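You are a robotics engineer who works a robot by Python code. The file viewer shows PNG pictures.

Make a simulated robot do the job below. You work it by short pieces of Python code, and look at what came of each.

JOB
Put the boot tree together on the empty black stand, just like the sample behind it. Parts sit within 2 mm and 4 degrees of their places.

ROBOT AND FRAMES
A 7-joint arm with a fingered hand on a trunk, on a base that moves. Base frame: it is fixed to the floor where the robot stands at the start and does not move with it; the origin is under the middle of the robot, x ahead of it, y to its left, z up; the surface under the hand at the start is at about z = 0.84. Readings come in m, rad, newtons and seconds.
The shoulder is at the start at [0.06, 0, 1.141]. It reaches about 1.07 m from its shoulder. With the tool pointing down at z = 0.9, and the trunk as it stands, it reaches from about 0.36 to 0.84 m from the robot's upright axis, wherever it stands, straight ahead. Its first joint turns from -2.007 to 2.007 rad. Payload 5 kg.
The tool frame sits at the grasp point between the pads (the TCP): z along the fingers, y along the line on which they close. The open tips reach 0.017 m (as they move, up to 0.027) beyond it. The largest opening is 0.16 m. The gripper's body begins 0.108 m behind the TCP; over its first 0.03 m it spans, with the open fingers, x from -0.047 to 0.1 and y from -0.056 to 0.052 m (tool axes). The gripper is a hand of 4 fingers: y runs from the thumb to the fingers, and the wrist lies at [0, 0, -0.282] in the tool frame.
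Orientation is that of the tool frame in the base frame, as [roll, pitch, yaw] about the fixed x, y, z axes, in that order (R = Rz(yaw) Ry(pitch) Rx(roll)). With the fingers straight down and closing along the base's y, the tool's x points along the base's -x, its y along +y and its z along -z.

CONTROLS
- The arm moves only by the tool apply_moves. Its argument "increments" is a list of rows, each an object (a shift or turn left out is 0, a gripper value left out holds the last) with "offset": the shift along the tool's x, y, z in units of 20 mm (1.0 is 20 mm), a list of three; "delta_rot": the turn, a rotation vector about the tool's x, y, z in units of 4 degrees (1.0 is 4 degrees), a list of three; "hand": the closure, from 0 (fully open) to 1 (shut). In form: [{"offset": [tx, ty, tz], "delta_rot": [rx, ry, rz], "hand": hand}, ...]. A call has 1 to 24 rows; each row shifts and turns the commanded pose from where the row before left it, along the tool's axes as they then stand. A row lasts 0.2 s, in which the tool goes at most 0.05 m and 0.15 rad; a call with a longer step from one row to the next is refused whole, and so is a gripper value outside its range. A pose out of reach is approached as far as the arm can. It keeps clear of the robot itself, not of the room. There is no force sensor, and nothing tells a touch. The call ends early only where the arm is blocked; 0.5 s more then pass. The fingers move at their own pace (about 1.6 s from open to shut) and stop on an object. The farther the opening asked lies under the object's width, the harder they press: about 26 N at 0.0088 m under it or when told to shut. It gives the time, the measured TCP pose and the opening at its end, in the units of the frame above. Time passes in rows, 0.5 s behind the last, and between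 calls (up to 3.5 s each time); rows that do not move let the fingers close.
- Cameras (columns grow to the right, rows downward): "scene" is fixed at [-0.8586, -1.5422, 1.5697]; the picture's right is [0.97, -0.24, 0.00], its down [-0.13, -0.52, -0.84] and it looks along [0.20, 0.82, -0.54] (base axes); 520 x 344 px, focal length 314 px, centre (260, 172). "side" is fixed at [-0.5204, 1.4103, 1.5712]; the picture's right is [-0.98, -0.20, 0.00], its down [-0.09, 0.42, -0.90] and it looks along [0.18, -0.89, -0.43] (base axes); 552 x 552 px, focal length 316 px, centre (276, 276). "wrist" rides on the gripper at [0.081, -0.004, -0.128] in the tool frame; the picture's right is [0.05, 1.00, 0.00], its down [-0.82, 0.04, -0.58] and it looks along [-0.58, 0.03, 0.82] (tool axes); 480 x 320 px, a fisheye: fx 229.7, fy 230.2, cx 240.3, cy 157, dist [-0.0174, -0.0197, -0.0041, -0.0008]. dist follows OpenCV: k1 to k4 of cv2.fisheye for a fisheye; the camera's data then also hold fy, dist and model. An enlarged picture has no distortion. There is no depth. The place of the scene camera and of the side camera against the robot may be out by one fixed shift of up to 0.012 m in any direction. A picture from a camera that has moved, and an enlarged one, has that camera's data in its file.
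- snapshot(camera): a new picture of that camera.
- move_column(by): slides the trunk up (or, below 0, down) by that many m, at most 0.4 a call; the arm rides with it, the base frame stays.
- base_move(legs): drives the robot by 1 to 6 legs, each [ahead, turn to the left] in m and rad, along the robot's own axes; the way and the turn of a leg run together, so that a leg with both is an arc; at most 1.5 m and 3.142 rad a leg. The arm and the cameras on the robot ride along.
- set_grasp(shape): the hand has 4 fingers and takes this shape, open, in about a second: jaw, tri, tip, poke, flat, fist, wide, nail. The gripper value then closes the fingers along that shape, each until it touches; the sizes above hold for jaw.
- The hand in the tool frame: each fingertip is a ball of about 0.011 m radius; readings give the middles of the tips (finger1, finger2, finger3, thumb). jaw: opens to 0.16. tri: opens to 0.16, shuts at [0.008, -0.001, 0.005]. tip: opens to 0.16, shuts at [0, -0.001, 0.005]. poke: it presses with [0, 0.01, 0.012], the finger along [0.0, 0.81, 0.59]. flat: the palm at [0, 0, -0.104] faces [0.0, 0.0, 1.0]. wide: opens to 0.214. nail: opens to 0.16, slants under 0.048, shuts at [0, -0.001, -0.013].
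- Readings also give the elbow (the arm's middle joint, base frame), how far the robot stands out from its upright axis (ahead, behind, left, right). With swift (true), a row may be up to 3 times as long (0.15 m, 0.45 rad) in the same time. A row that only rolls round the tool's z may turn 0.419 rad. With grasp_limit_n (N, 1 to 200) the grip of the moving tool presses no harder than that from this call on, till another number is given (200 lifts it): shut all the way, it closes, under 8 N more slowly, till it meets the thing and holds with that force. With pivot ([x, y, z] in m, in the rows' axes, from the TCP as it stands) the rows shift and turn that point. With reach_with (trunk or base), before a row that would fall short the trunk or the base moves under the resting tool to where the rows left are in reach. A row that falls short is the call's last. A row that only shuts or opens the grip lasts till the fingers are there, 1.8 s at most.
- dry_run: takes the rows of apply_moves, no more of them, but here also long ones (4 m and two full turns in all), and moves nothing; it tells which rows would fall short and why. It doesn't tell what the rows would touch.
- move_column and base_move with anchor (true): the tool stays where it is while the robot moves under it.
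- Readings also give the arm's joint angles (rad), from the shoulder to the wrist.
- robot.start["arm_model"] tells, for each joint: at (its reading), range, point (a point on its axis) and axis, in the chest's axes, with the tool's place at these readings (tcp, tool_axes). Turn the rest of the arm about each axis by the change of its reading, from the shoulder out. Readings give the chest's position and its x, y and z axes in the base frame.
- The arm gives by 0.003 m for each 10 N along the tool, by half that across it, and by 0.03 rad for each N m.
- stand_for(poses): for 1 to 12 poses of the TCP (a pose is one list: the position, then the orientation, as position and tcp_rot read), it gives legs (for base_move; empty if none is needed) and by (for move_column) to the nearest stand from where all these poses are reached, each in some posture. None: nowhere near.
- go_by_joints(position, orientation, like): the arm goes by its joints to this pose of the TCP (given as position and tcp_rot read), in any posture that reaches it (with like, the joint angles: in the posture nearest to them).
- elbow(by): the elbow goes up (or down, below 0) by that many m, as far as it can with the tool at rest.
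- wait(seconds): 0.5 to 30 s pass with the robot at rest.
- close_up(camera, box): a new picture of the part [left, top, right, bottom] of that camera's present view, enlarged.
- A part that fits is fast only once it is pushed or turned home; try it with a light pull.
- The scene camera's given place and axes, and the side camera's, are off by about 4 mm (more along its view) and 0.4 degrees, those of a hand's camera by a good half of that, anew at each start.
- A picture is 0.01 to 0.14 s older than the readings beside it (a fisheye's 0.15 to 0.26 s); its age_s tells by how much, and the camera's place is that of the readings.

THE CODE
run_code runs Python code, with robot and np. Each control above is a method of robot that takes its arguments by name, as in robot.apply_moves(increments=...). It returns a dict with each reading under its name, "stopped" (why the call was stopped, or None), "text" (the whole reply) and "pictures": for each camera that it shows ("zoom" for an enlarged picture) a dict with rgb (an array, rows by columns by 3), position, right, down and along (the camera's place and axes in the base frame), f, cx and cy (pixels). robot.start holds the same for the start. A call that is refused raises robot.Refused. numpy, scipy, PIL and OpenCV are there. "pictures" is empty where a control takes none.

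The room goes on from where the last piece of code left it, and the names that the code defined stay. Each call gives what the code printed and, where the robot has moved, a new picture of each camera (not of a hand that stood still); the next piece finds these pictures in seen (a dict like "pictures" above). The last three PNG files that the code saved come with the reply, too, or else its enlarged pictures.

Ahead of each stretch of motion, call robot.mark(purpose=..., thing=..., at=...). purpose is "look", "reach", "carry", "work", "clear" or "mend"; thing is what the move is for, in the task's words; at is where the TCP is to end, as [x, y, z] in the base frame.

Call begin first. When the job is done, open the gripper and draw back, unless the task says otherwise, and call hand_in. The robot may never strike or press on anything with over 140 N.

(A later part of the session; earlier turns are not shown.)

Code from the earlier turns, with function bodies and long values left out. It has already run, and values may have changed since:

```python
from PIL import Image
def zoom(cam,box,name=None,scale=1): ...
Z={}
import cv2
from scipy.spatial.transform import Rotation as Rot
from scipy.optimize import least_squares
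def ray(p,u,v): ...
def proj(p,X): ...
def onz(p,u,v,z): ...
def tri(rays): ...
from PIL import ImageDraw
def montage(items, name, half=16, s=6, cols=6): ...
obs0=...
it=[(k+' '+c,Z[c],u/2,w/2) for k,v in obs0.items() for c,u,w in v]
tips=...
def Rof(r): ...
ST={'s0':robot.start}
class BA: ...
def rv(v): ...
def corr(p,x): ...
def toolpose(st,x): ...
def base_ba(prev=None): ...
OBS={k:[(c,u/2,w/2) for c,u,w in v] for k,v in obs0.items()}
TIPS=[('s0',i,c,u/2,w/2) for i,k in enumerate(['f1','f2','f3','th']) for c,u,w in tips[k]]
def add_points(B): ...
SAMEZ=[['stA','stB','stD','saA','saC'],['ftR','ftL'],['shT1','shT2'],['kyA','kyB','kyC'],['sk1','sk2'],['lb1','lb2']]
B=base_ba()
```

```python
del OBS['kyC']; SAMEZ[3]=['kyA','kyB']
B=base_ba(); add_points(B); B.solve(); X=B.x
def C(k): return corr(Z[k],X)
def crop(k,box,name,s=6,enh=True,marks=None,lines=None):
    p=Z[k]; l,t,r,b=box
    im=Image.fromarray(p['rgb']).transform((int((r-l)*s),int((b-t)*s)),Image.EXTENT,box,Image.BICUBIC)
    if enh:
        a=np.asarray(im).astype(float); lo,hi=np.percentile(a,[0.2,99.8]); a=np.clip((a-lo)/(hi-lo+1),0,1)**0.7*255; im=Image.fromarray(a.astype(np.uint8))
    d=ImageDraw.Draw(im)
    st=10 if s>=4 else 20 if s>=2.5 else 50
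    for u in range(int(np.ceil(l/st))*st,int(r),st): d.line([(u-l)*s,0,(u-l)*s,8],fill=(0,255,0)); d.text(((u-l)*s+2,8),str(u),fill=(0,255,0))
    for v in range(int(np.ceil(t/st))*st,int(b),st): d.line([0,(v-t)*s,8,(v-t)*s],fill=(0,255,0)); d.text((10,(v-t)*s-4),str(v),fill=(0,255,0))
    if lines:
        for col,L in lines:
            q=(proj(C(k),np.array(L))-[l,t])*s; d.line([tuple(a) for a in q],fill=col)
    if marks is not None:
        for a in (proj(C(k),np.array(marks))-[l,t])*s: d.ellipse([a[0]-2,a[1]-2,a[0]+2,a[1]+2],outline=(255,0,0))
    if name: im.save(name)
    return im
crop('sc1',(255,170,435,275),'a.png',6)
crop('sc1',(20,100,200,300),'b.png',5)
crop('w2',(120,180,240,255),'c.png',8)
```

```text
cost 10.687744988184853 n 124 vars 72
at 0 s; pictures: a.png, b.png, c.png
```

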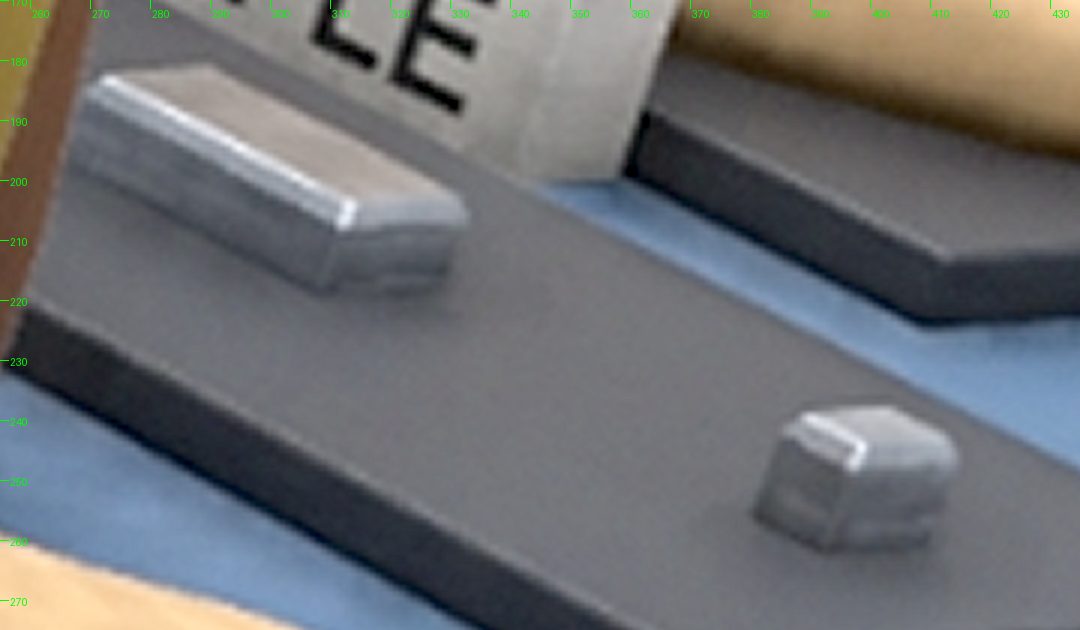

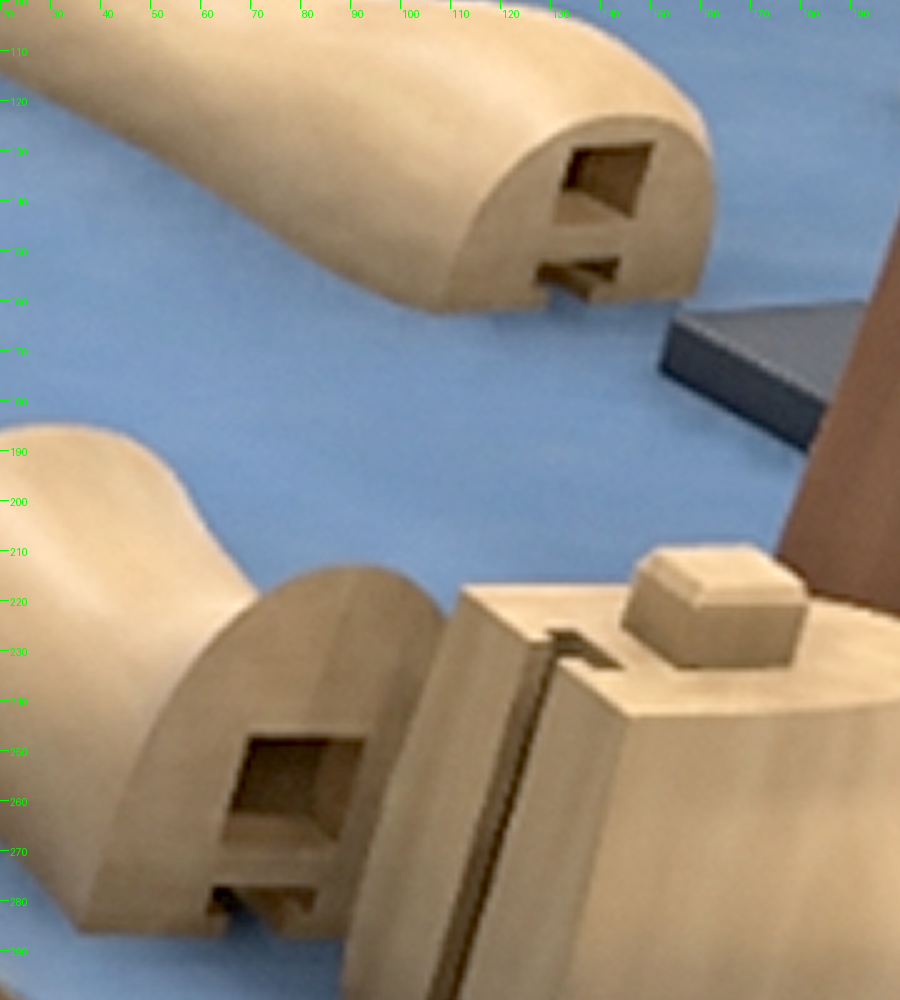

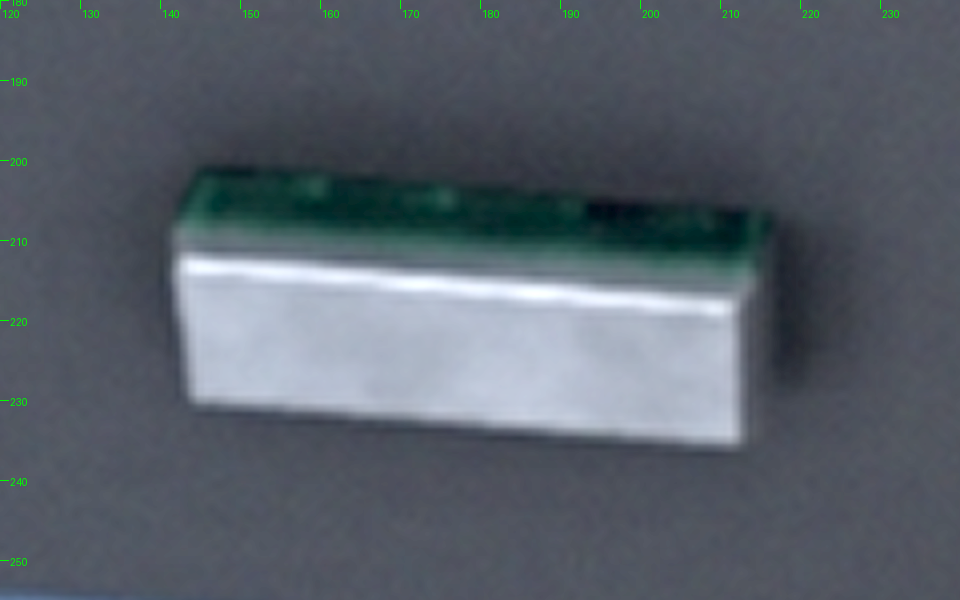

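```python
P={k[2:]:v for k,v in X.items() if k[:2]=='P '}
zm=0.8492; zs=0.8593
sA,sB,sD=P['stA'],P['stB'],P['stD']
ax=(sB-sD); ax[2]=0; Ls=np.linalg.norm(ax); ax/=Ls; ay=np.array([-ax[1],ax[0],0]); sc=(sA+sD)/2
print('stand',sc,Ls,np.linalg.norm(sA-sB),np.degrees(np.arctan2(ax[1],ax[0])))
loc=lambda Q:np.array([(Q-sc)@ax,(Q-sc)@ay,Q[2]-zs])*1000
for uv in [(308.5,218.5),(329.5,218),(380.5,256),(393,261.5),(409.5,260.5)]: print(uv,loc(onz(C('sc1'),*uv,zs)))
for uv in [(144.7,200.7),(216.5,206.3)]: print('w2',uv,loc(onz(C('w2'),*uv,zs)))
for h in (0.010,0.012,0.014):
  print(h,[loc(onz(C('w2'),*uv,zs+h)).round(1)[:2] for uv in [(142.5,213),(211.5,218),(212.5,235),(143.7,230)]])
  print(h,[loc(onz(C('sc1'),*uv,zs+h)).round(1)[:2] for uv in [(273,182.3),(289.5,181),(329.5,202),(313,203),(388,238.5),(402.5,237.7),(410,242.5),(398,243)]])
# sample
a,c=P['saA'],P['saC']; u=(a-c)/np.linalg.norm(a-c); print('sample key faces from heel end',(a-P['sk1'])@u,(a-P['sk2'])@u, 'lat',np.cross(u,P['sk1']-a)[2],np.cross(u,P['sk2']-a)[2])
def onplane(p,u,v,Q,n):
    o,d=ray(p,u,v); return o+d*((Q-o)@n)/(d@n)
def face(c1,c2,pts,cam):
    e=(c2-c1); w=np.linalg.norm(e); e/=w; n=np.cross(e,[0,0,1]); m=(c1+c2)/2; print('mid',m,'w',w,'ang',np.degrees(np.arctan2(e[1],e[0])))
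    for uv in pts:
        Q=onplane(C(cam),*uv,m,n); print(uv,round((Q-m)@e*1000,1),round((Q[2]-zm)*1000,1))
print('heel bottom')
h1,h2=onz(C('sc1'),107,162.5,zm),onz(C('sc1'),158.5,159.5,zm)
face(h1,h2,[(134,129.3),(150.3,128.4),(146.7,143),(130.5,144.3),(128,152.3),(143.7,151.4),(143,155.3),(127.2,156.3),(129.5,161.5),(137.7,160.7),(147,123)],'sc1')
print('heel top',onz(C('si2'),475/2,978/2,zm),onz(C('si2'),333/2,957/2,zm),'bottom',onz(C('si2'),892/2,733/2,zm),h1,h2)
print('shin bottom',onz(C('sc1'),35.5,286.3,zm),onz(C('si1'),889/2,727/2,zm))
print('foot')
fm=(P['ftR']+P['ftL'])/2; fy=P['ftL']-P['ftR']; fy[2]=0; print(fm,np.linalg.norm(fy)); fy/=np.linalg.norm(fy); fx=np.cross(fy,[0,0,1]); print(np.degrees(np.arctan2(fx[1],fx[0])))
for uv in [(144.3,224.3),(154.6,233.3),(178,233),(129,226),(134.5,225.7),(144.7,233.5),(138,233.7),(125,228.3),(132,233.5)]:
    Q=onz(C('sc1'),*uv,fm[2]); print(uv,((Q-fm)@fx*1000).round(1),((Q-fm)@fy*1000).round(1))
crop('w1',(125,190,290,330),'a.png',6)
crop('si1',(360,190,510,350),'b.png',6)
crop('w2',(0,200,100,320),'c.png',8)
```

```text
stand [ 0.7009 -0.0001  0.8605] 0.28021482204912856 0.09832113333822902 86.94169069277494
(308.5, 218.5) [-2.7124  0.9206  0.    ]
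(329.5, 218) [ -4.979  -17.3404   0.    ]
(380.5, 256) [-88.8094   0.2915   0.    ]
(393, 261.5) [-101.2036   -1.343     0.    ]
(409.5, 260.5) [-101.7937  -16.0216    0.    ]
w2 (144.7, 200.7) [-12.8739   7.3649   0.    ]
w2 (216.5, 206.3) [42.6666  7.736   0.    ]
0.01 [array([-12.3,   3.1]), array([40.4,  3.8]), array([ 40.9, -13.4]), array([-12.7, -14. ])]
0.01 [array([57.2, -6.4]), array([ 57.4, -22.6]), array([  5.5, -21.7]), array([ 6. , -6.4]), array([-77.9, -11.4]), array([-78.5, -24.4]), array([-89. , -22.8]), array([-88.2, -12.5])]
0.012 [array([-11.6,   4.7]), array([40.8,  5.4]), array([ 41.3, -11.7]), array([-12.1, -12.2])]
0.012 [array([52.4, -2.1]), array([ 52.6, -18.3]), array([  0.8, -17.4]), array([ 1.3, -2.1]), array([-82.3,  -7.2]), array([-83., -20.]), array([-93.4, -18.5]), array([-92.6,  -8.2])]
0.014 [array([-11. ,   6.4]), array([41.2,  7. ]), array([ 41.7, -10. ]), array([-11.4, -10.5])]
0.014 [array([47.6,  2.2]), array([ 47.8, -13.9]), array([ -3.8, -13.1]), array([-3.4,  2.2]), array([-86.8,  -2.9]), array([-87.4, -15.7]), array([-97.8, -14.2]), array([-97. ,  -3.9])]
sample key faces from heel end 0.06026024228974619 0.08932279867854065 lat -0.020381173493792787 -0.020185237881726697
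heel bottom
mid [0.6713 0.1808 0.8492] w 0.05105517488581755 ang -4.746795945167899
(134, 129.3) -8.0 30.0
(150.3, 128.4) 8.1 30.0
(146.7, 143) 8.7 16.4
(130.5, 144.3) -7.1 16.0
(128, 152.3) -7.3 8.6
(143.7, 151.4) 8.2 8.6
(143, 155.3) 8.6 4.9
(127.2, 156.3) -7.0 4.8
(129.5, 161.5) -3.2 -0.3
(137.7, 160.7) 4.9 0.0
(147, 123) 3.2 35.2
heel top [0.652  0.3678 0.8492] [0.7098 0.3649 0.8492] bottom [0.6416 0.1812 0.8492] [0.6458 0.1829 0.8492] [0.6967 0.1787 0.8492]
shin bottom [ 0.4006 -0.0569  0.8492] [ 0.3996 -0.0628  0.8492]
foot
[ 0.4135 -0.1237  0.92  ] 0.053788966833487
-10.873964511205886
(144.3, 224.3) 18.2 12.2
(154.6, 233.3) 16.9 -6.6
(178, 233) 35.0 -6.9
(129, 226) 4.7 9.3
(134.5, 225.7) 9.3 9.7
(144.7, 233.5) 9.1 -6.6
(138, 233.7) 3.8 -6.8
(125, 228.3) -0.7 4.7
(132, 233.5) -0.6 -6.1
at 0 s; pictures: a.png, b.png, c.png
```

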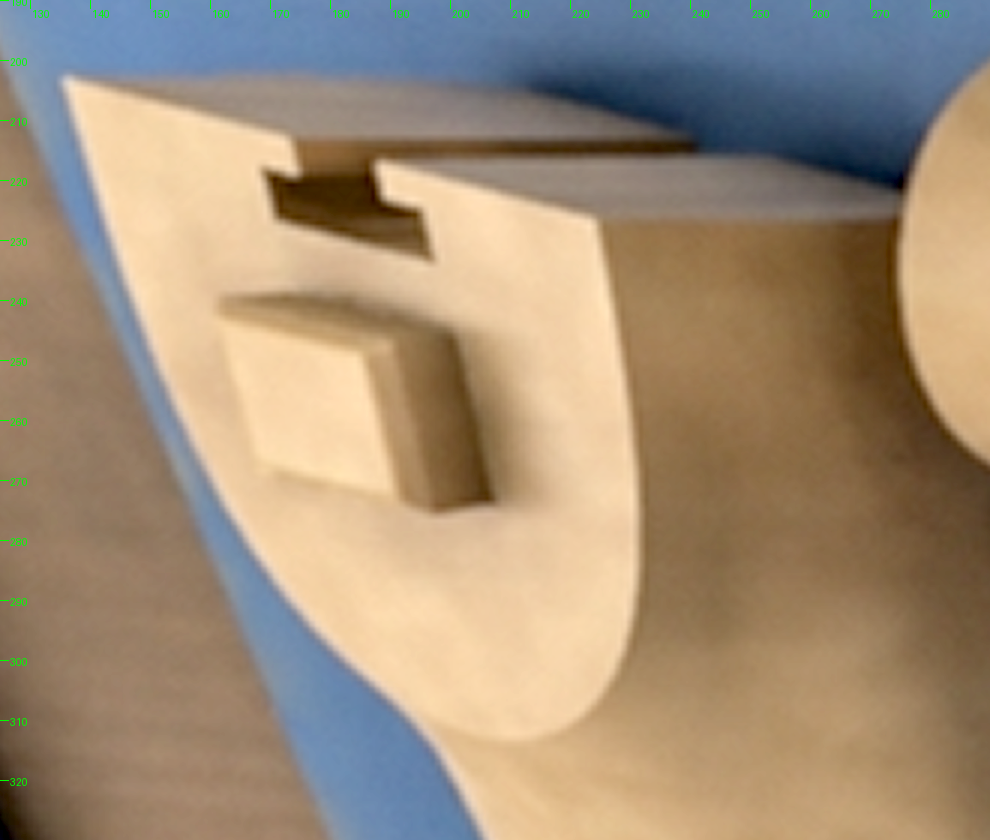

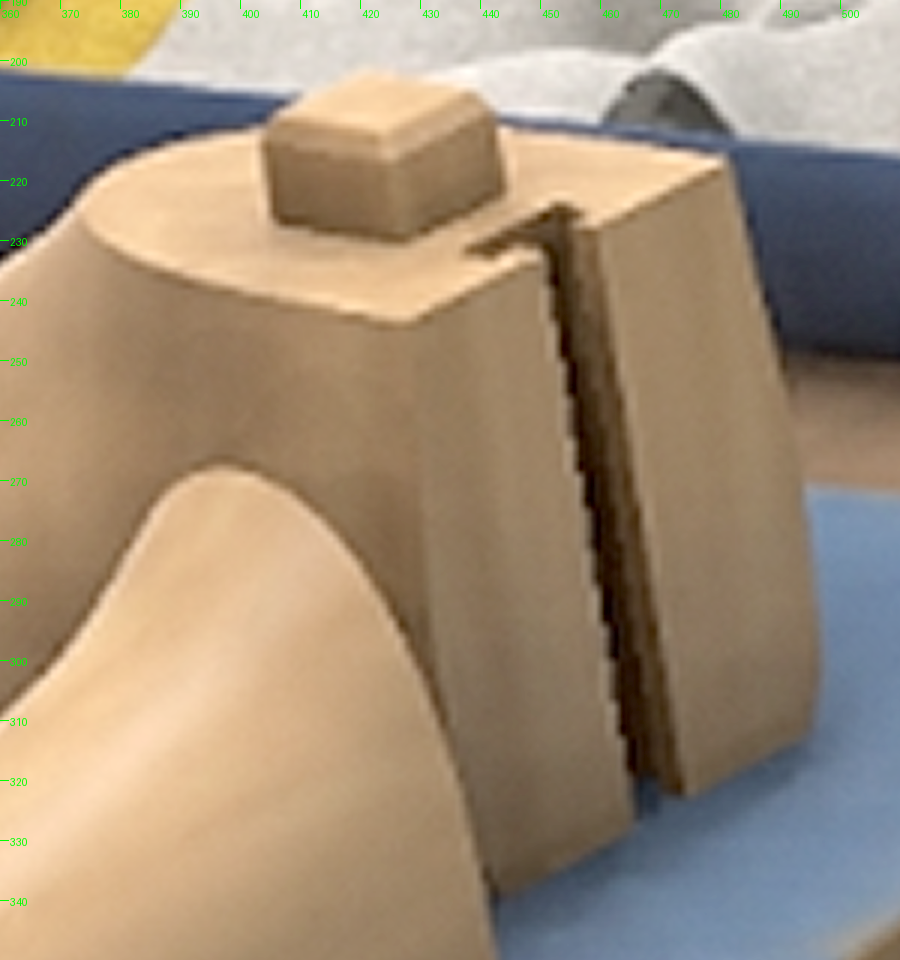

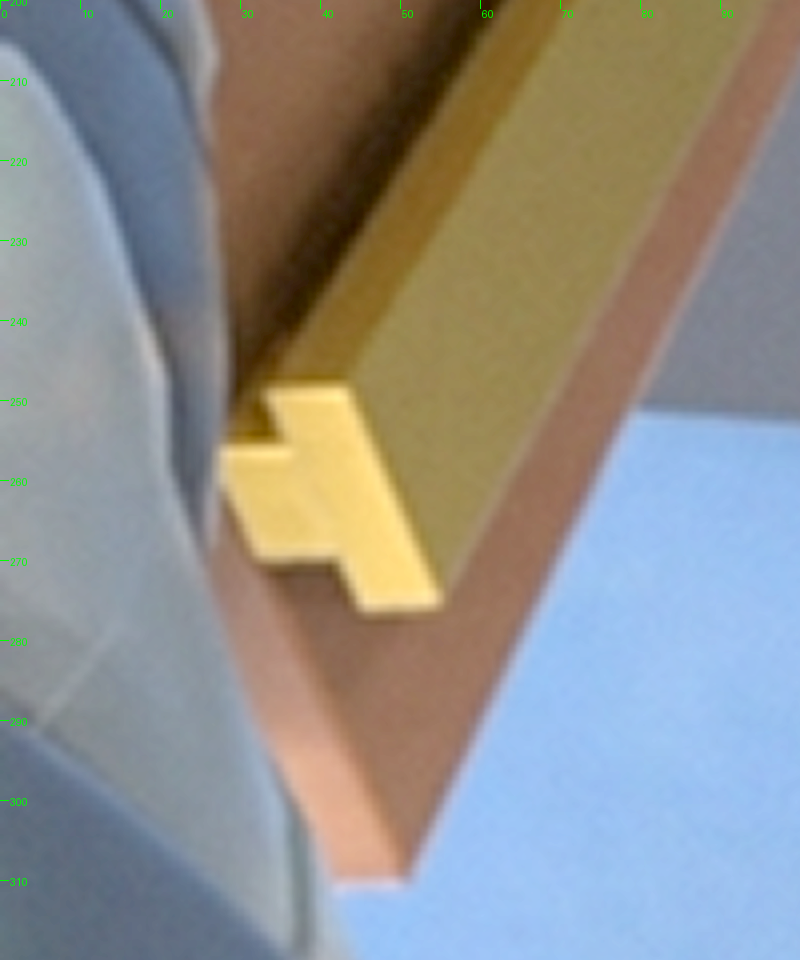

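```python
T0,R0=toolpose('s0',X)
for n,a,b in [('fPIP',(539,796),(308,431)),('fDIP',(534,943),(277,502)),('tPIP',(751,668),(526,488)),('tDIP',(802,768),(532,575)),('cam',(792,447),(358,288))]:
    Q,e=tri([ray(C('siH'),a[0]/2,a[1]/2),ray(C('scH'),b[0]/2,b[1]/2)]); print(n,R0.T@(Q-T0),e[0])
print(P)
zm=P['shT1'][2]
crop('si1',(60,300,210,390),'a.png',7)
crop('sc1',(160,170,280,260),'b.png',8)
crop('w2',(70,25,170,130),'c.png',8)
```

```text
fPIP [ 0.0421  0.0714 -0.0571] 5.778643208871927e-05
fDIP [ 0.0408  0.0853 -0.0181] 0.00023335193907956096
tPIP [ 0.0151 -0.0687 -0.056 ] 0.00015837732603416054
tDIP [ 0.0131 -0.0867 -0.0186] 0.0005292585193139595
cam [ 0.0897 -0.0053 -0.1412] 0.00037042323422712466
{'stA': array([0.6593, 0.1421, 0.8604]), 'stB': array([0.7575, 0.1376, 0.8604]), 'stD': array([ 0.7426, -0.1422,  0.8606]), 'saA': array([0.8038, 0.26  , 0.8602]), 'saC': array([ 0.7891, -0.018 ,  0.8604]), 'ftR': array([ 0.4084, -0.1501,  0.9201]), 'ftL': array([ 0.4186, -0.0973,  0.9199]), 'shT1': array([0.43  , 0.0538, 0.8495]), 'shT2': array([0.4871, 0.0375, 0.8495]), 'kyA': array([ 0.5609, -0.0059,  1.0397]), 'kyB': array([ 0.5639, -0.0333,  1.0397]), 'sk1': array([0.821 , 0.1989, 1.0517]), 'sk2': array([0.8192, 0.1699, 1.0516]), 'lb1': array([0.782 , 0.1834, 0.8807]), 'lb2': array([0.7749, 0.0438, 0.8806])}
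at 0 s; pictures: a.png, b.png, c.png
```

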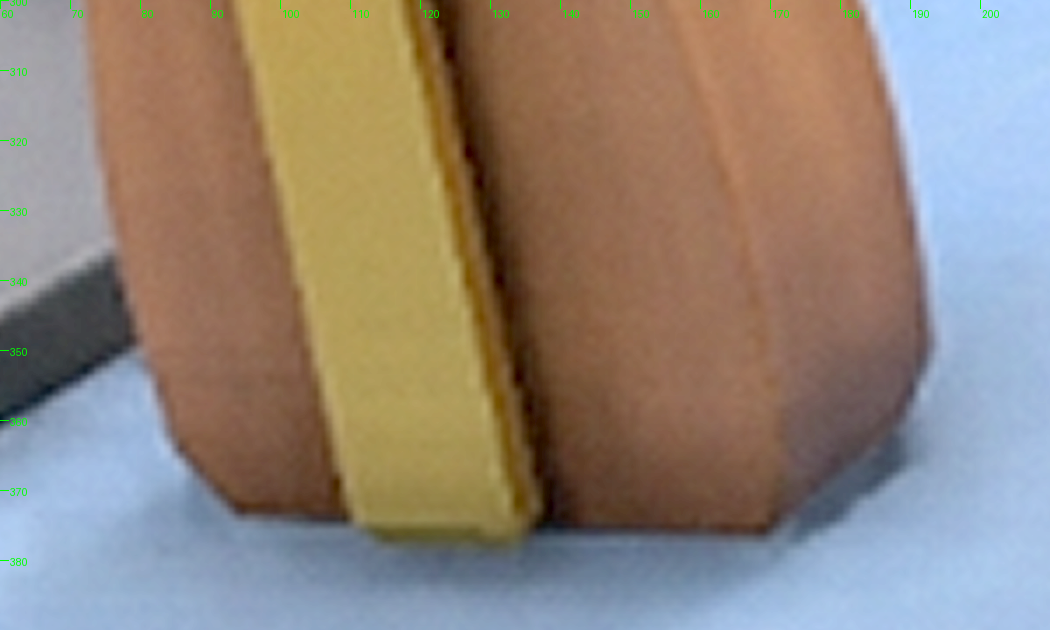

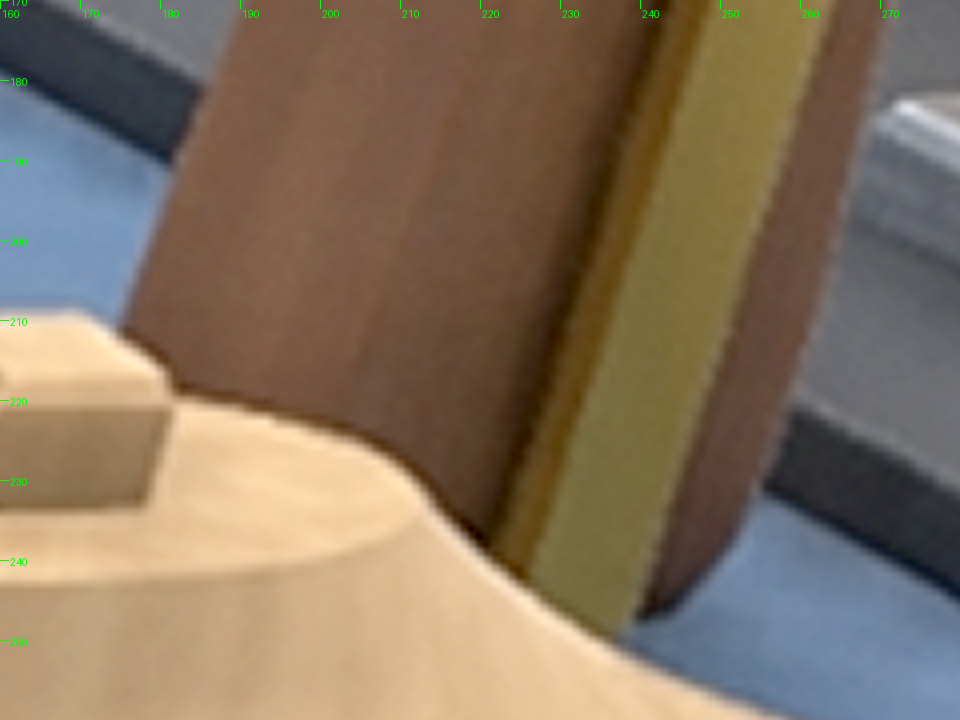

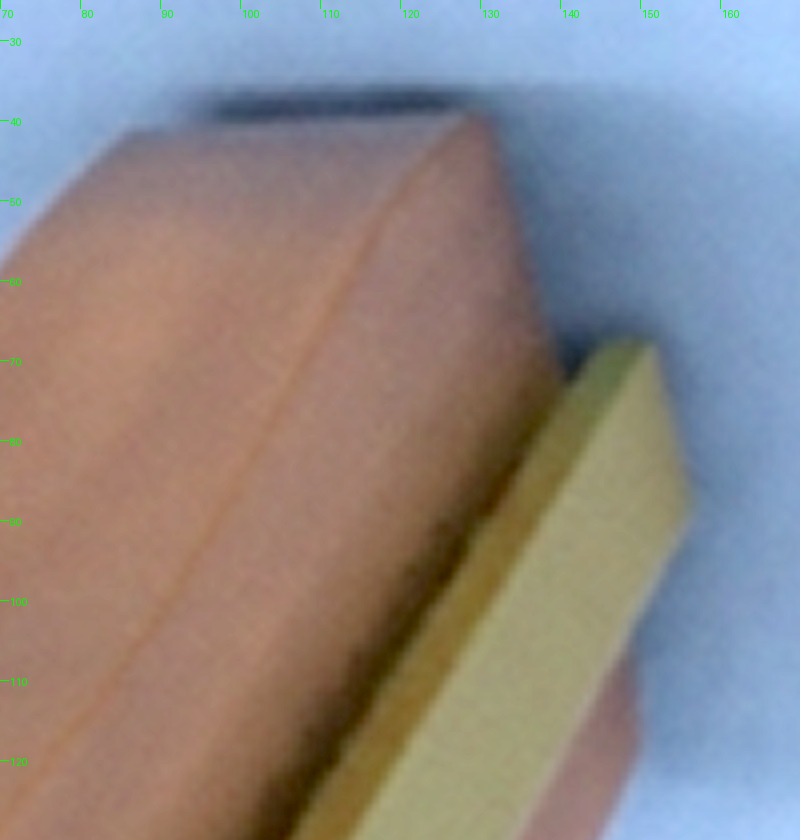

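```python
am=robot.start['arm_model']; q_at=np.array(am['at']); AP=np.array(am['point']); AA=np.array(am['axis']); AA/=np.linalg.norm(AA,axis=1)[:,None]; RNG=np.array(am['range'])
def fk(q,chest=np.array([0,0,1.1407]),full=False):
    R=np.eye(3); t=np.zeros(3); pts=[]
    for i in range(7):
        pts.append(R@AP[i]+t+chest)
        Ri=rv(AA[i]*(q[i]-q_at[i])); t=t+R@(AP[i]-Ri@AP[i]); R=R@Ri
    p=R@np.array(am['tcp'])+t+chest; Rt=R@np.array(am['tool_axes']).T
    return (p,Rt,np.array(pts)) if full else (p,Rt)
def ik(p,R,q0,chest=np.array([0,0,1.1407]),w=1e-3):
    def f(q):
        a,b=fk(q,chest); return np.r_[a-p,0.3*Rot.from_matrix(b@R.T).as_rotvec(),w*(q-q0)]
    o=least_squares(f,np.clip(q0,RNG[:,0]+1e-3,RNG[:,1]-1e-3),bounds=(RNG[:,0],RNG[:,1])); return o.x,np.linalg.norm(o.fun[:6])
def frame(xax,zax):
    z=np.array(zax,float); z/=np.linalg.norm(z); x=np.array(xax,float); x-=z*(x@z); x/=np.linalg.norm(x); return np.stack([x,np.cross(z,x),z],1)
UP=np.array([0,0,1.])
def hd(deg): return np.array([np.cos(np.radians(deg)),np.sin(np.radians(deg)),0])
plan=[('footpick',[0.4675,-0.134,0.889],frame(hd(-11),-UP)),('footplace',[0.70,0.005,0.90],frame(ax,-UP)),
('shinpick',[0.443,-0.008,0.878],frame(hd(74),-UP)),('shinplace',[0.70,-0.024,0.99],frame(UP,-ax)),
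('heelpick',[0.676,0.27,0.878],frame(hd(87),-UP)),('heelplace',[0.695,-0.107,0.95],frame(UP,ax)),
('keypick',[0.591,-0.0165,1.035],frame(hd(96),-UP)),('keyhigh',[0.697,-0.065,1.25],frame(ax,-UP))]
rng=np.random.default_rng(0)
for n,p,R in plan:
    S=[]
    for i in range(25):
        q,e=ik(np.array(p),R,rng.uniform(RNG[:,0],RNG[:,1])*0.7,w=1e-4)
        if e<1e-3:
            el=fk(q,full=True)[2][3]
            if el[2]>1.1: S.append((np.min(np.minimum(q-RNG[:,0],RNG[:,1]-q)),q,el))
    S.sort(key=lambda a:-a[0]); print(n,len(S))
    for m,q,el in S[:5]: print('   ',round(m,2),q.round(2),el.round(2))
for uv in [(40,388),(105,410),(300,790)]: print('tray',onz(C('w1'),uv[0]/2,uv[1]/2,0.875))
print('mat',onz(C('w1'),98,132,zm))
```

```text
footpick 23
    0.38 [-0.64  0.76 -1.14  2.18  0.7   1.01  0.36] [0.31 0.14 1.41]
    0.38 [-0.69  0.87 -1.24  2.18  0.77  1.12  0.25] [0.32 0.17 1.38]
    0.38 [ 0.    0.42 -0.35  2.18  0.09  0.67  1.04] [ 0.25 -0.01  1.48]
    0.38 [ 0.03  0.42 -0.32  2.18  0.07  0.67  1.06] [ 0.25 -0.02  1.48]
    0.38 [-0.79  1.34 -1.53  2.18  0.89  1.68 -0.12] [0.35 0.24 1.23]
footplace 18
    1.14 [-0.54  0.99 -0.88  1.43  0.44  1.3  -0.79] [0.36 0.15 1.33]
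    1.14 [-0.48  0.93 -0.76  1.43  0.34  1.24 -0.71] [0.36 0.13 1.35]
    1.14 [-0.34  0.85 -0.52  1.43  0.15  1.16 -0.55] [0.36 0.09 1.37]
    1.14 [ 0.37  0.87  0.6   1.43 -0.86  1.18  0.08] [ 0.36 -0.1   1.36]
    1.14 [ 0.39  0.88  0.62  1.43 -0.88  1.19  0.09] [ 0.36 -0.1   1.36]
shinpick 22
    0.24 [-0.61  0.44 -0.69  2.32  0.39  0.63 -0.4 ] [0.23 0.09 1.48]
    0.24 [-1.05  0.82 -1.25  2.32  0.84  1.03 -0.98] [0.24 0.23 1.4 ]
    0.24 [-0.33  0.37 -0.38  2.32  0.14  0.57 -0.15] [0.23 0.04 1.49]
    0.24 [-0.15  0.35 -0.18  2.32 -0.    0.55 -0.01] [0.23 0.02 1.49]
    0.24 [-1.16  1.38 -1.54  2.32  0.93  1.7  -1.39] [0.25 0.33 1.21]
shinplace 4
    0.01 [-0.49  1.28 -0.24  1.02  2.85 -2.24  1.52] [0.4  0.17 1.21]
    0.0 [-0.5   1.29 -0.26  1.02  2.86 -2.22  1.5 ] [0.4  0.18 1.21]
    0.0 [-0.4   1.27 -0.05  1.02 -2.14  2.38  3.  ] [0.41 0.15 1.22]
    0.0 [-0.5   1.29 -0.26  1.02  2.86 -2.22  1.5 ] [0.4  0.18 1.21]
heelpick 18
    1.25 [ 0.12  1.16  1.01  1.28 -1.38  1.43  0.57] [ 0.42 -0.01  1.28]
    1.24 [-0.04  1.    0.64  1.28 -0.96  1.25  0.47] [0.4  0.04 1.32]
    1.24 [-0.09  0.97  0.56  1.28 -0.87  1.22  0.44] [0.4  0.05 1.33]
    1.24 [-0.09  0.97  0.55  1.28 -0.86  1.22  0.44] [0.4  0.05 1.33]
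    1.24 [-0.65  0.93 -0.39  1.28  0.05  1.17 -0.07] [0.33 0.19 1.34]
heelplace 13
    0.69 [ 0.83  1.57  0.81  0.74 -0.24  2.17 -1.25] [ 0.34 -0.27  1.11]
    0.69 [ 0.83  1.57  0.8   0.74 -0.23  2.18 -1.26] [ 0.34 -0.27  1.11]
    0.65 [ 0.8   1.54  0.69  0.74 -0.15  2.21 -1.32] [ 0.35 -0.26  1.12]
    0.65 [ 0.8   1.54  0.69  0.74 -0.15  2.21 -1.32] [ 0.35 -0.26  1.12]
    0.45 [ 0.66  1.47  0.28  0.74  0.09  2.41 -1.55] [ 0.37 -0.23  1.14]
keypick 25
    0.81 [-0.69  0.54 -0.95  1.75  0.12  1.3  -0.88] [0.25 0.11 1.46]
    0.81 [-0.81  0.65 -1.15  1.75  0.24  1.39 -1.03] [0.26 0.15 1.44]
    0.81 [ 0.77  0.55  0.97  1.75 -0.87  1.31 -0.11] [ 0.24 -0.13  1.46]
    0.81 [ 0.78  0.55  0.98  1.75 -0.87  1.31 -0.1 ] [ 0.24 -0.13  1.46]
    0.81 [ 0.77  0.55  0.98  1.75 -0.87  1.31 -0.1 ] [ 0.24 -0.13  1.46]
keyhigh 19
    0.72 [ 0.13  0.62  0.06  0.79 -0.78  2.14 -0.77] [ 0.32 -0.03  1.43]
    0.72 [ 0.18  0.63  0.18  0.79 -0.85  2.15 -0.74] [ 0.32 -0.04  1.43]
    0.72 [ 0.01  0.63 -0.2   0.79 -0.63  2.15 -0.84] [ 0.32 -0.01  1.43]
    0.72 [ 0.01  0.63 -0.2   0.79 -0.63  2.15 -0.85] [ 0.32 -0.01  1.43]
    0.72 [ 0.19  0.63  0.2   0.79 -0.87  2.15 -0.74] [ 0.32 -0.04  1.43]
tray [ 0.4086 -0.2732  0.875 ]
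tray [ 0.4143 -0.2534  0.875 ]
tray [ 0.5664 -0.2614  0.875 ]
mat [ 0.3678 -0.2155  0.8495]
at 0 s; pictures: none, as the robot has not moved
```

```python
RNG0=RNG.copy()
def scan(p,R,chest,n=40,wide=True):
    global RNG
    RNG=RNG0.copy()
    if wide: RNG[6]=[-7,7]; RNG[4]=[-7,7]
    S=[]
    for i in range(n):
        q,e=ik(np.array(p),R,rng.uniform(RNG0[:,0],RNG0[:,1])*0.8,chest,w=1e-4)
        if e<1e-3:
            q[[4,6]]=(q[[4,6]]+np.pi)%(2*np.pi)-np.pi
            S.append((q,fk(q,chest,full=True)[2][3]))
    RNG=RNG0.copy()
    S.sort(key=lambda a:(np.sign(a[0][5]),a[0][2])); return S
for dz in (0.1,0,-0.15):
    print('trunk',dz)
    for q,el in scan([0.70,-0.024,0.99],frame(UP,-ax),np.array([0,0,1.1407+dz]),n=24): print('   ',q.round(2),el.round(2))
```

```text
trunk 0.1
    [-0.62  2.27 -2.52  0.82 -1.21 -2.28  0.81] [0.33 0.17 1.02]
    [-0.8   2.05 -1.82  0.82 -1.96 -1.99  0.81] [0.33 0.22 1.07]
    [-0.77  1.75 -1.13  0.82 -2.69 -1.91  1.06] [0.36 0.24 1.15]
    [-0.59  1.56 -0.53  0.82  3.08 -2.09  1.39] [0.39 0.2  1.21]
    [-0.53  1.53 -0.38  0.82  2.98 -2.16  1.48] [0.4  0.18 1.22]
    [-0.49  1.52 -0.27  0.82  2.92 -2.22  1.54] [0.41 0.17 1.22]
    [-0.47  1.51 -0.22  0.82  2.89 -2.25  1.57] [0.41 0.17 1.23]
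    [-0.3   1.51  0.17  0.82  2.73 -2.54  1.83] [0.43 0.12 1.23]
    [-0.72  2.19 -2.21  0.82  0.13  2.13  2.45] [0.33 0.19 1.04]
    [-0.76  2.14 -2.05  0.82  0.03  2.07  2.53] [0.33 0.21 1.05]
    [-0.79  1.8  -1.24  0.82 -0.67  1.91  2.93] [0.35 0.24 1.14]
    [-0.78  1.79 -1.21  0.82 -0.7   1.91  2.94] [0.35 0.24 1.14]
    [-0.74  1.71 -1.01  0.82 -0.92  1.93  3.01] [0.36 0.23 1.17]
    [-0.74  1.7  -1.    0.82 -0.93  1.93  3.02] [0.36 0.23 1.17]
    [-0.71  1.66 -0.87  0.82 -1.08  1.96  3.05] [0.37 0.23 1.18]
    [-0.59  1.56 -0.52  0.82 -1.5   2.09  3.11] [0.39 0.2  1.21]
    [-0.44  1.51 -0.15  0.82 -1.97  2.3   3.07] [0.41 0.16 1.23]
    [-0.35  1.5   0.05  0.82 -2.25  2.44  3.  ] [0.42 0.14 1.23]
    [-0.28  1.51  0.23  0.82 -2.55  2.6   2.89] [0.43 0.11 1.22]
    [-0.19  1.54  0.44  0.82 -2.99  2.86  2.66] [0.44 0.09 1.22]
    [-0.19  1.54  0.44  0.82 -2.99  2.86  2.66] [0.44 0.09 1.22]
trunk 0
    [-0.85  1.58 -1.15  1.02 -2.82 -1.81  0.93] [0.34 0.27 1.12]
    [-0.74  1.43 -0.81  1.02 -3.11 -1.92  1.15] [0.36 0.24 1.17]
    [-0.73  1.41 -0.76  1.02  3.14 -1.94  1.18] [0.37 0.24 1.17]
    [-0.66  1.35 -0.59  1.02  3.03 -2.02  1.29] [0.38 0.22 1.19]
    [-0.61  1.33 -0.49  1.02  2.97 -2.08  1.35] [0.38 0.21 1.2 ]
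    [-0.54  1.3  -0.33  1.02  2.89 -2.17  1.45] [0.39 0.19 1.21]
    [-0.5   1.29 -0.26  1.02  2.86 -2.22  1.5 ] [0.4  0.18 1.21]
    [-0.47  1.28 -0.19  1.02  2.84 -2.27  1.55] [0.4  0.17 1.22]
    [-0.4   1.27 -0.05  1.02  2.8  -2.37  1.65] [0.41 0.15 1.22]
    [-0.22  1.29  0.32  1.02  2.81 -2.77  2.  ] [0.43 0.09 1.21]
    [-0.19  1.3   0.37  1.02  2.85 -2.86  2.09] [0.43 0.09 1.21]
    [-0.87  1.63 -1.24  1.02 -0.72  1.8   2.89] [0.34 0.27 1.11]
    [-0.85  1.58 -1.14  1.02 -0.83  1.82  2.94] [0.34 0.27 1.12]
    [-0.77  1.45 -0.86  1.02 -1.14  1.9   3.04] [0.36 0.25 1.16]
    [-0.63  1.33 -0.52  1.02 -1.55  2.06  3.09] [0.38 0.21 1.2 ]
    [-0.56  1.3  -0.38  1.02 -1.71  2.14  3.08] [0.39 0.19 1.21]
    [-0.54  1.3  -0.34  1.02 -1.76  2.17  3.08] [0.39 0.19 1.21]
    [-0.49  1.28 -0.24  1.02 -1.89  2.24  3.06] [0.4  0.17 1.21]
    [-0.47  1.28 -0.19  1.02 -1.95  2.27  3.05] [0.4  0.17 1.22]
    [-0.32  1.27  0.11  1.02 -2.37  2.52  2.92] [0.42 0.12 1.22]
trunk -0.15
    [-0.79  1.96 -2.29  1.11 -1.8  -1.94  0.25] [0.34 0.24 0.87]
    [-0.88  1.83 -2.01  1.11 -2.11 -1.82  0.32] [0.33 0.27 0.91]
    [-0.93  1.63 -1.66  1.11 -2.5  -1.74  0.48] [0.32 0.29 0.97]
    [-0.81  1.2  -0.9   1.11  3.09 -1.92  0.99] [0.34 0.24 1.11]
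    [-0.64  1.07 -0.51  1.11  2.9  -2.13  1.24] [0.36 0.2  1.15]
    [-0.57  1.04 -0.38  1.11  2.85 -2.21  1.32] [0.36 0.18 1.15]
    [-0.55  1.03 -0.32  1.11  2.84 -2.25  1.35] [0.37 0.17 1.16]
    [-0.5   1.02 -0.23  1.11  2.82 -2.32  1.42] [0.37 0.16 1.16]
    [-0.93  1.63 -1.67  1.11 -0.43  1.74  2.54] [0.32 0.29 0.97]
    [-0.93  1.62 -1.64  1.11 -0.45  1.74  2.56] [0.32 0.29 0.98]
    [-0.93  1.53 -1.5   1.11 -0.61  1.74  2.65] [0.32 0.29 1.  ]
    [-0.92  1.41 -1.31  1.11 -0.82  1.77  2.75] [0.32 0.28 1.04]
    [-0.82  1.22 -0.94  1.11 -1.25  1.9   2.88] [0.34 0.25 1.1 ]
    [-0.78  1.17 -0.84  1.11 -1.36  1.95  2.9 ] [0.34 0.24 1.12]
    [-0.69  1.1  -0.63  1.11 -1.58  2.06  2.91] [0.35 0.21 1.14]
    [-0.22  1.03  0.29  1.11 -2.84  2.86  2.46] [0.4  0.09 1.16]
at 0 s; pictures: none, as the robot has not moved
```

```python
CMD={'p':np.array([0.4787,0.1294,1.1124]),'R':np.diag([-1.,1,-1]),'h':0.0}
def rows_of(poses,hands=None):
    p,R=CMD['p'].copy(),CMD['R'].copy(); rows=[]
    for i,(p2,R2) in enumerate(poses):
        off=R.T@(p2-p); dr=Rot.from_matrix(R.T@R2).as_rotvec()
        row={'offset':[float(a) for a in off/0.02],'delta_rot':[float(a) for a in dr/np.radians(4)]}
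        if hands is not None and hands[i] is not None: row['hand']=float(hands[i])
        rows.append(row); p,R=p2,R2
    return rows
LOG=[]
def report(r,name=None):
    dp=np.array(r['position'])-CMD['p']; dr=Rot.from_matrix(Rof(r['tcp_rot'])@CMD['R'].T).as_rotvec()
    print('t',r['t'],'stopped',r['stopped'],'pos',r['position'],'meas-cmd mm',(dp*1000).round(1),'mrad',(dr*1000).round(1),'open',r['opening'])
    print(' q',r['joint angles'],'elbow',r['elbow'],'chest',r['chest position']); print(' tips',r['fingertips'])
    a,b=fk(np.array(r['joint angles']),np.array(r['chest position'])); print(' fk-cmd',((a-CMD['p'])*1000).round(1),(Rot.from_matrix(b@CMD['R'].T).as_rotvec()*1000).round(1))
    LOG.append((name,CMD['p'].copy(),CMD['R'].copy(),{k:v for k,v in r.items() if k!='pictures'}))
    if name: ST[name]={k:v for k,v in r.items() if k!='pictures'}; CUR[0]=name
CUR=['s0']
def run(poses,hands=None,name=None,**kw):
    rows=rows_of(poses,hands)
    for i in range(0,len(rows),24):
        r=robot.apply_moves(increments=rows[i:i+24],**kw)
        j=min(i+24,len(rows))-1; CMD['p'],CMD['R']=poses[j][0].copy(),poses[j][1].copy()
        if r['stopped']: print(r['text']); break
    report(r,name); return r
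def dry(poses):
    rows=rows_of(poses); print('max step',max(np.linalg.norm(a['offset']) for a in rows)*.02,max(np.linalg.norm(a['delta_rot']) for a in rows)*np.radians(4),len(rows))
    print(robot.dry_run(increments=rows[:24])['text'])
def ss(t): t=np.clip(t,0,1); return t*t*(3-2*t)
def shot(key,cam,box):
    p=robot.close_up(camera=cam,box=box)['pictures']['zoom']; p['cam']=cam; p['st']=CUR[0]; Z[key]=p; return p
def show(key,name,s=2):
    im=Image.fromarray(Z[key]['rgb']); im.resize((im.width*s,im.height*s),Image.LANCZOS).save(name)
p0=CMD['p'].copy(); p1=np.array([0.4675,-0.134,1.0]); N=24; poses=[]
for i in range(1,N+1):
    t=i/N; p=p0+(p1-p0)*ss(t/0.9); p[2]=p0[2]+(p1[2]-p0[2])*ss((t-0.55)/0.45)
    poses.append((p,frame(hd(180-191*t),-UP)))
dry(poses)
robot.mark(purpose='reach',thing='foot of the boot tree',at=[0.4675,-0.134,0.889])
r=run(poses,[0.42]*N,'s1'); print(r['text'])
```

```text
max step 0.018684451265105192 0.1388991196378827 24
every row is in reach
fingertips at the last pose, as now bent (base frame): [[0.48, -0.228, 0.993], [0.45, -0.222, 0.993], [0.421, -0.216, 0.993], [0.485, -0.043, 0.996]]
t 5.3 stopped None pos [0.468, -0.1337, 0.9982] meas-cmd mm [ 0.5  0.3 -1.8] mrad [ 1.   1.8 -1. ] open 0.0919
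 q [-0.244, 0.225, -0.616, 2.115, -0.093, 0.995, 1.025] elbow [0.1801, 0.0068, 1.511] chest [0.0001, -0.0003, 1.1411]
 tips [[0.0303, 0.0559, 0.006], [-0.0005, 0.0556, 0.0056], [-0.03, 0.0558, 0.0062], [-0.0002, -0.0588, 0.0039]]
 fk-cmd [ 0.2 -0.5 -1. ] [ 1.1  2.4 -1.8]
t: 5.3
position: [0.468, -0.1337, 0.9982]
tcp_rot: [-3.141, 0.002, -0.193]
opening: 0.0919
shape: jaw
fingertips: [[0.0303, 0.0559, 0.006], [-0.0005, 0.0556, 0.0056], [-0.03, 0.0558, 0.0062], [-0.0002, -0.0588, 0.0039]]
joint angles: [-0.244, 0.225, -0.616, 2.115, -0.093, 0.995, 1.025]
elbow: [0.1801, 0.0068, 1.511]
joints allow a turn about the tool's z of: [3.84, -4.189]
trunk travel left (down, up): [-0.75, 0.24]
robot x, y, heading: [0.0014, 0.002, 0.003]
stands out: [0.576, 0.302, 0.345, 0.345]
chest position: [0.0001, -0.0003, 1.1411]
chest axes: [[1.0, 0.0, -0.0001], [0.0, 1.0, 0.0002], [0.0001, -0.0002, 1.0]]
at 5 s; pictures: scene, wrist, side
```

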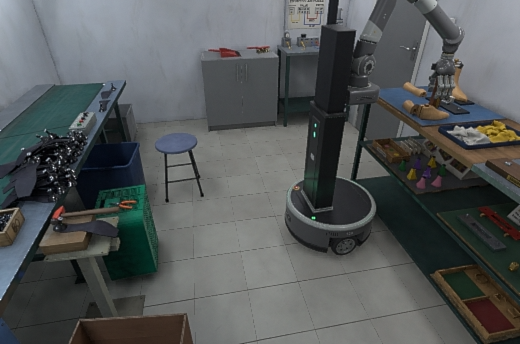

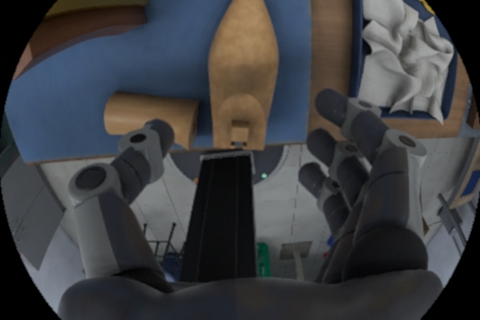

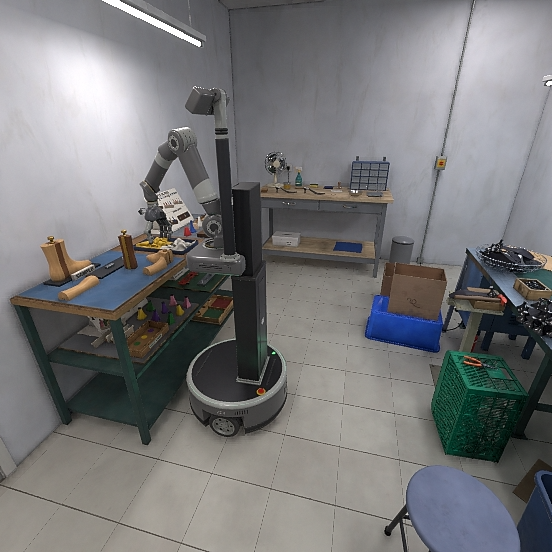

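```python
shot('w1a','wrist',[200,85,280,165]); show('w1a','a.png')
shot('w1b','wrist',[100,0,300,170]); show('w1b','b.png')
shot('sc1a','scene',[405,45,492,102]); 
shot('si1a','side',[115,185,190,260]); 
im=Image.new('RGB',(1104,1104+688)); im.paste(Image.fromarray(Z['si1a']['rgb']).resize((1104,1104),Image.LANCZOS),(0,0)); im.paste(Image.fromarray(Z['sc1a']['rgb']).resize((1040,688),Image.LANCZOS),(0,1104)); im.save('c.png')
print({a:b for a,b in Z['w1a'].items() if a!='rgb'})
```

```text
{'position': array([ 0.5487, -0.1451,  1.126 ]), 'right': array([-0.1414, -0.99  , -0.0034]), 'down': array([-0.807 ,  0.1132,  0.5797]), 'along': array([-0.5735,  0.0846, -0.8149]), 'f': 1314.9, 'cx': 241.4, 'cy': 432.3, 'age_s': 0.239, 'cam': 'wrist', 'st': 's1'}
at 5 s; pictures: a.png, b.png, c.png
```

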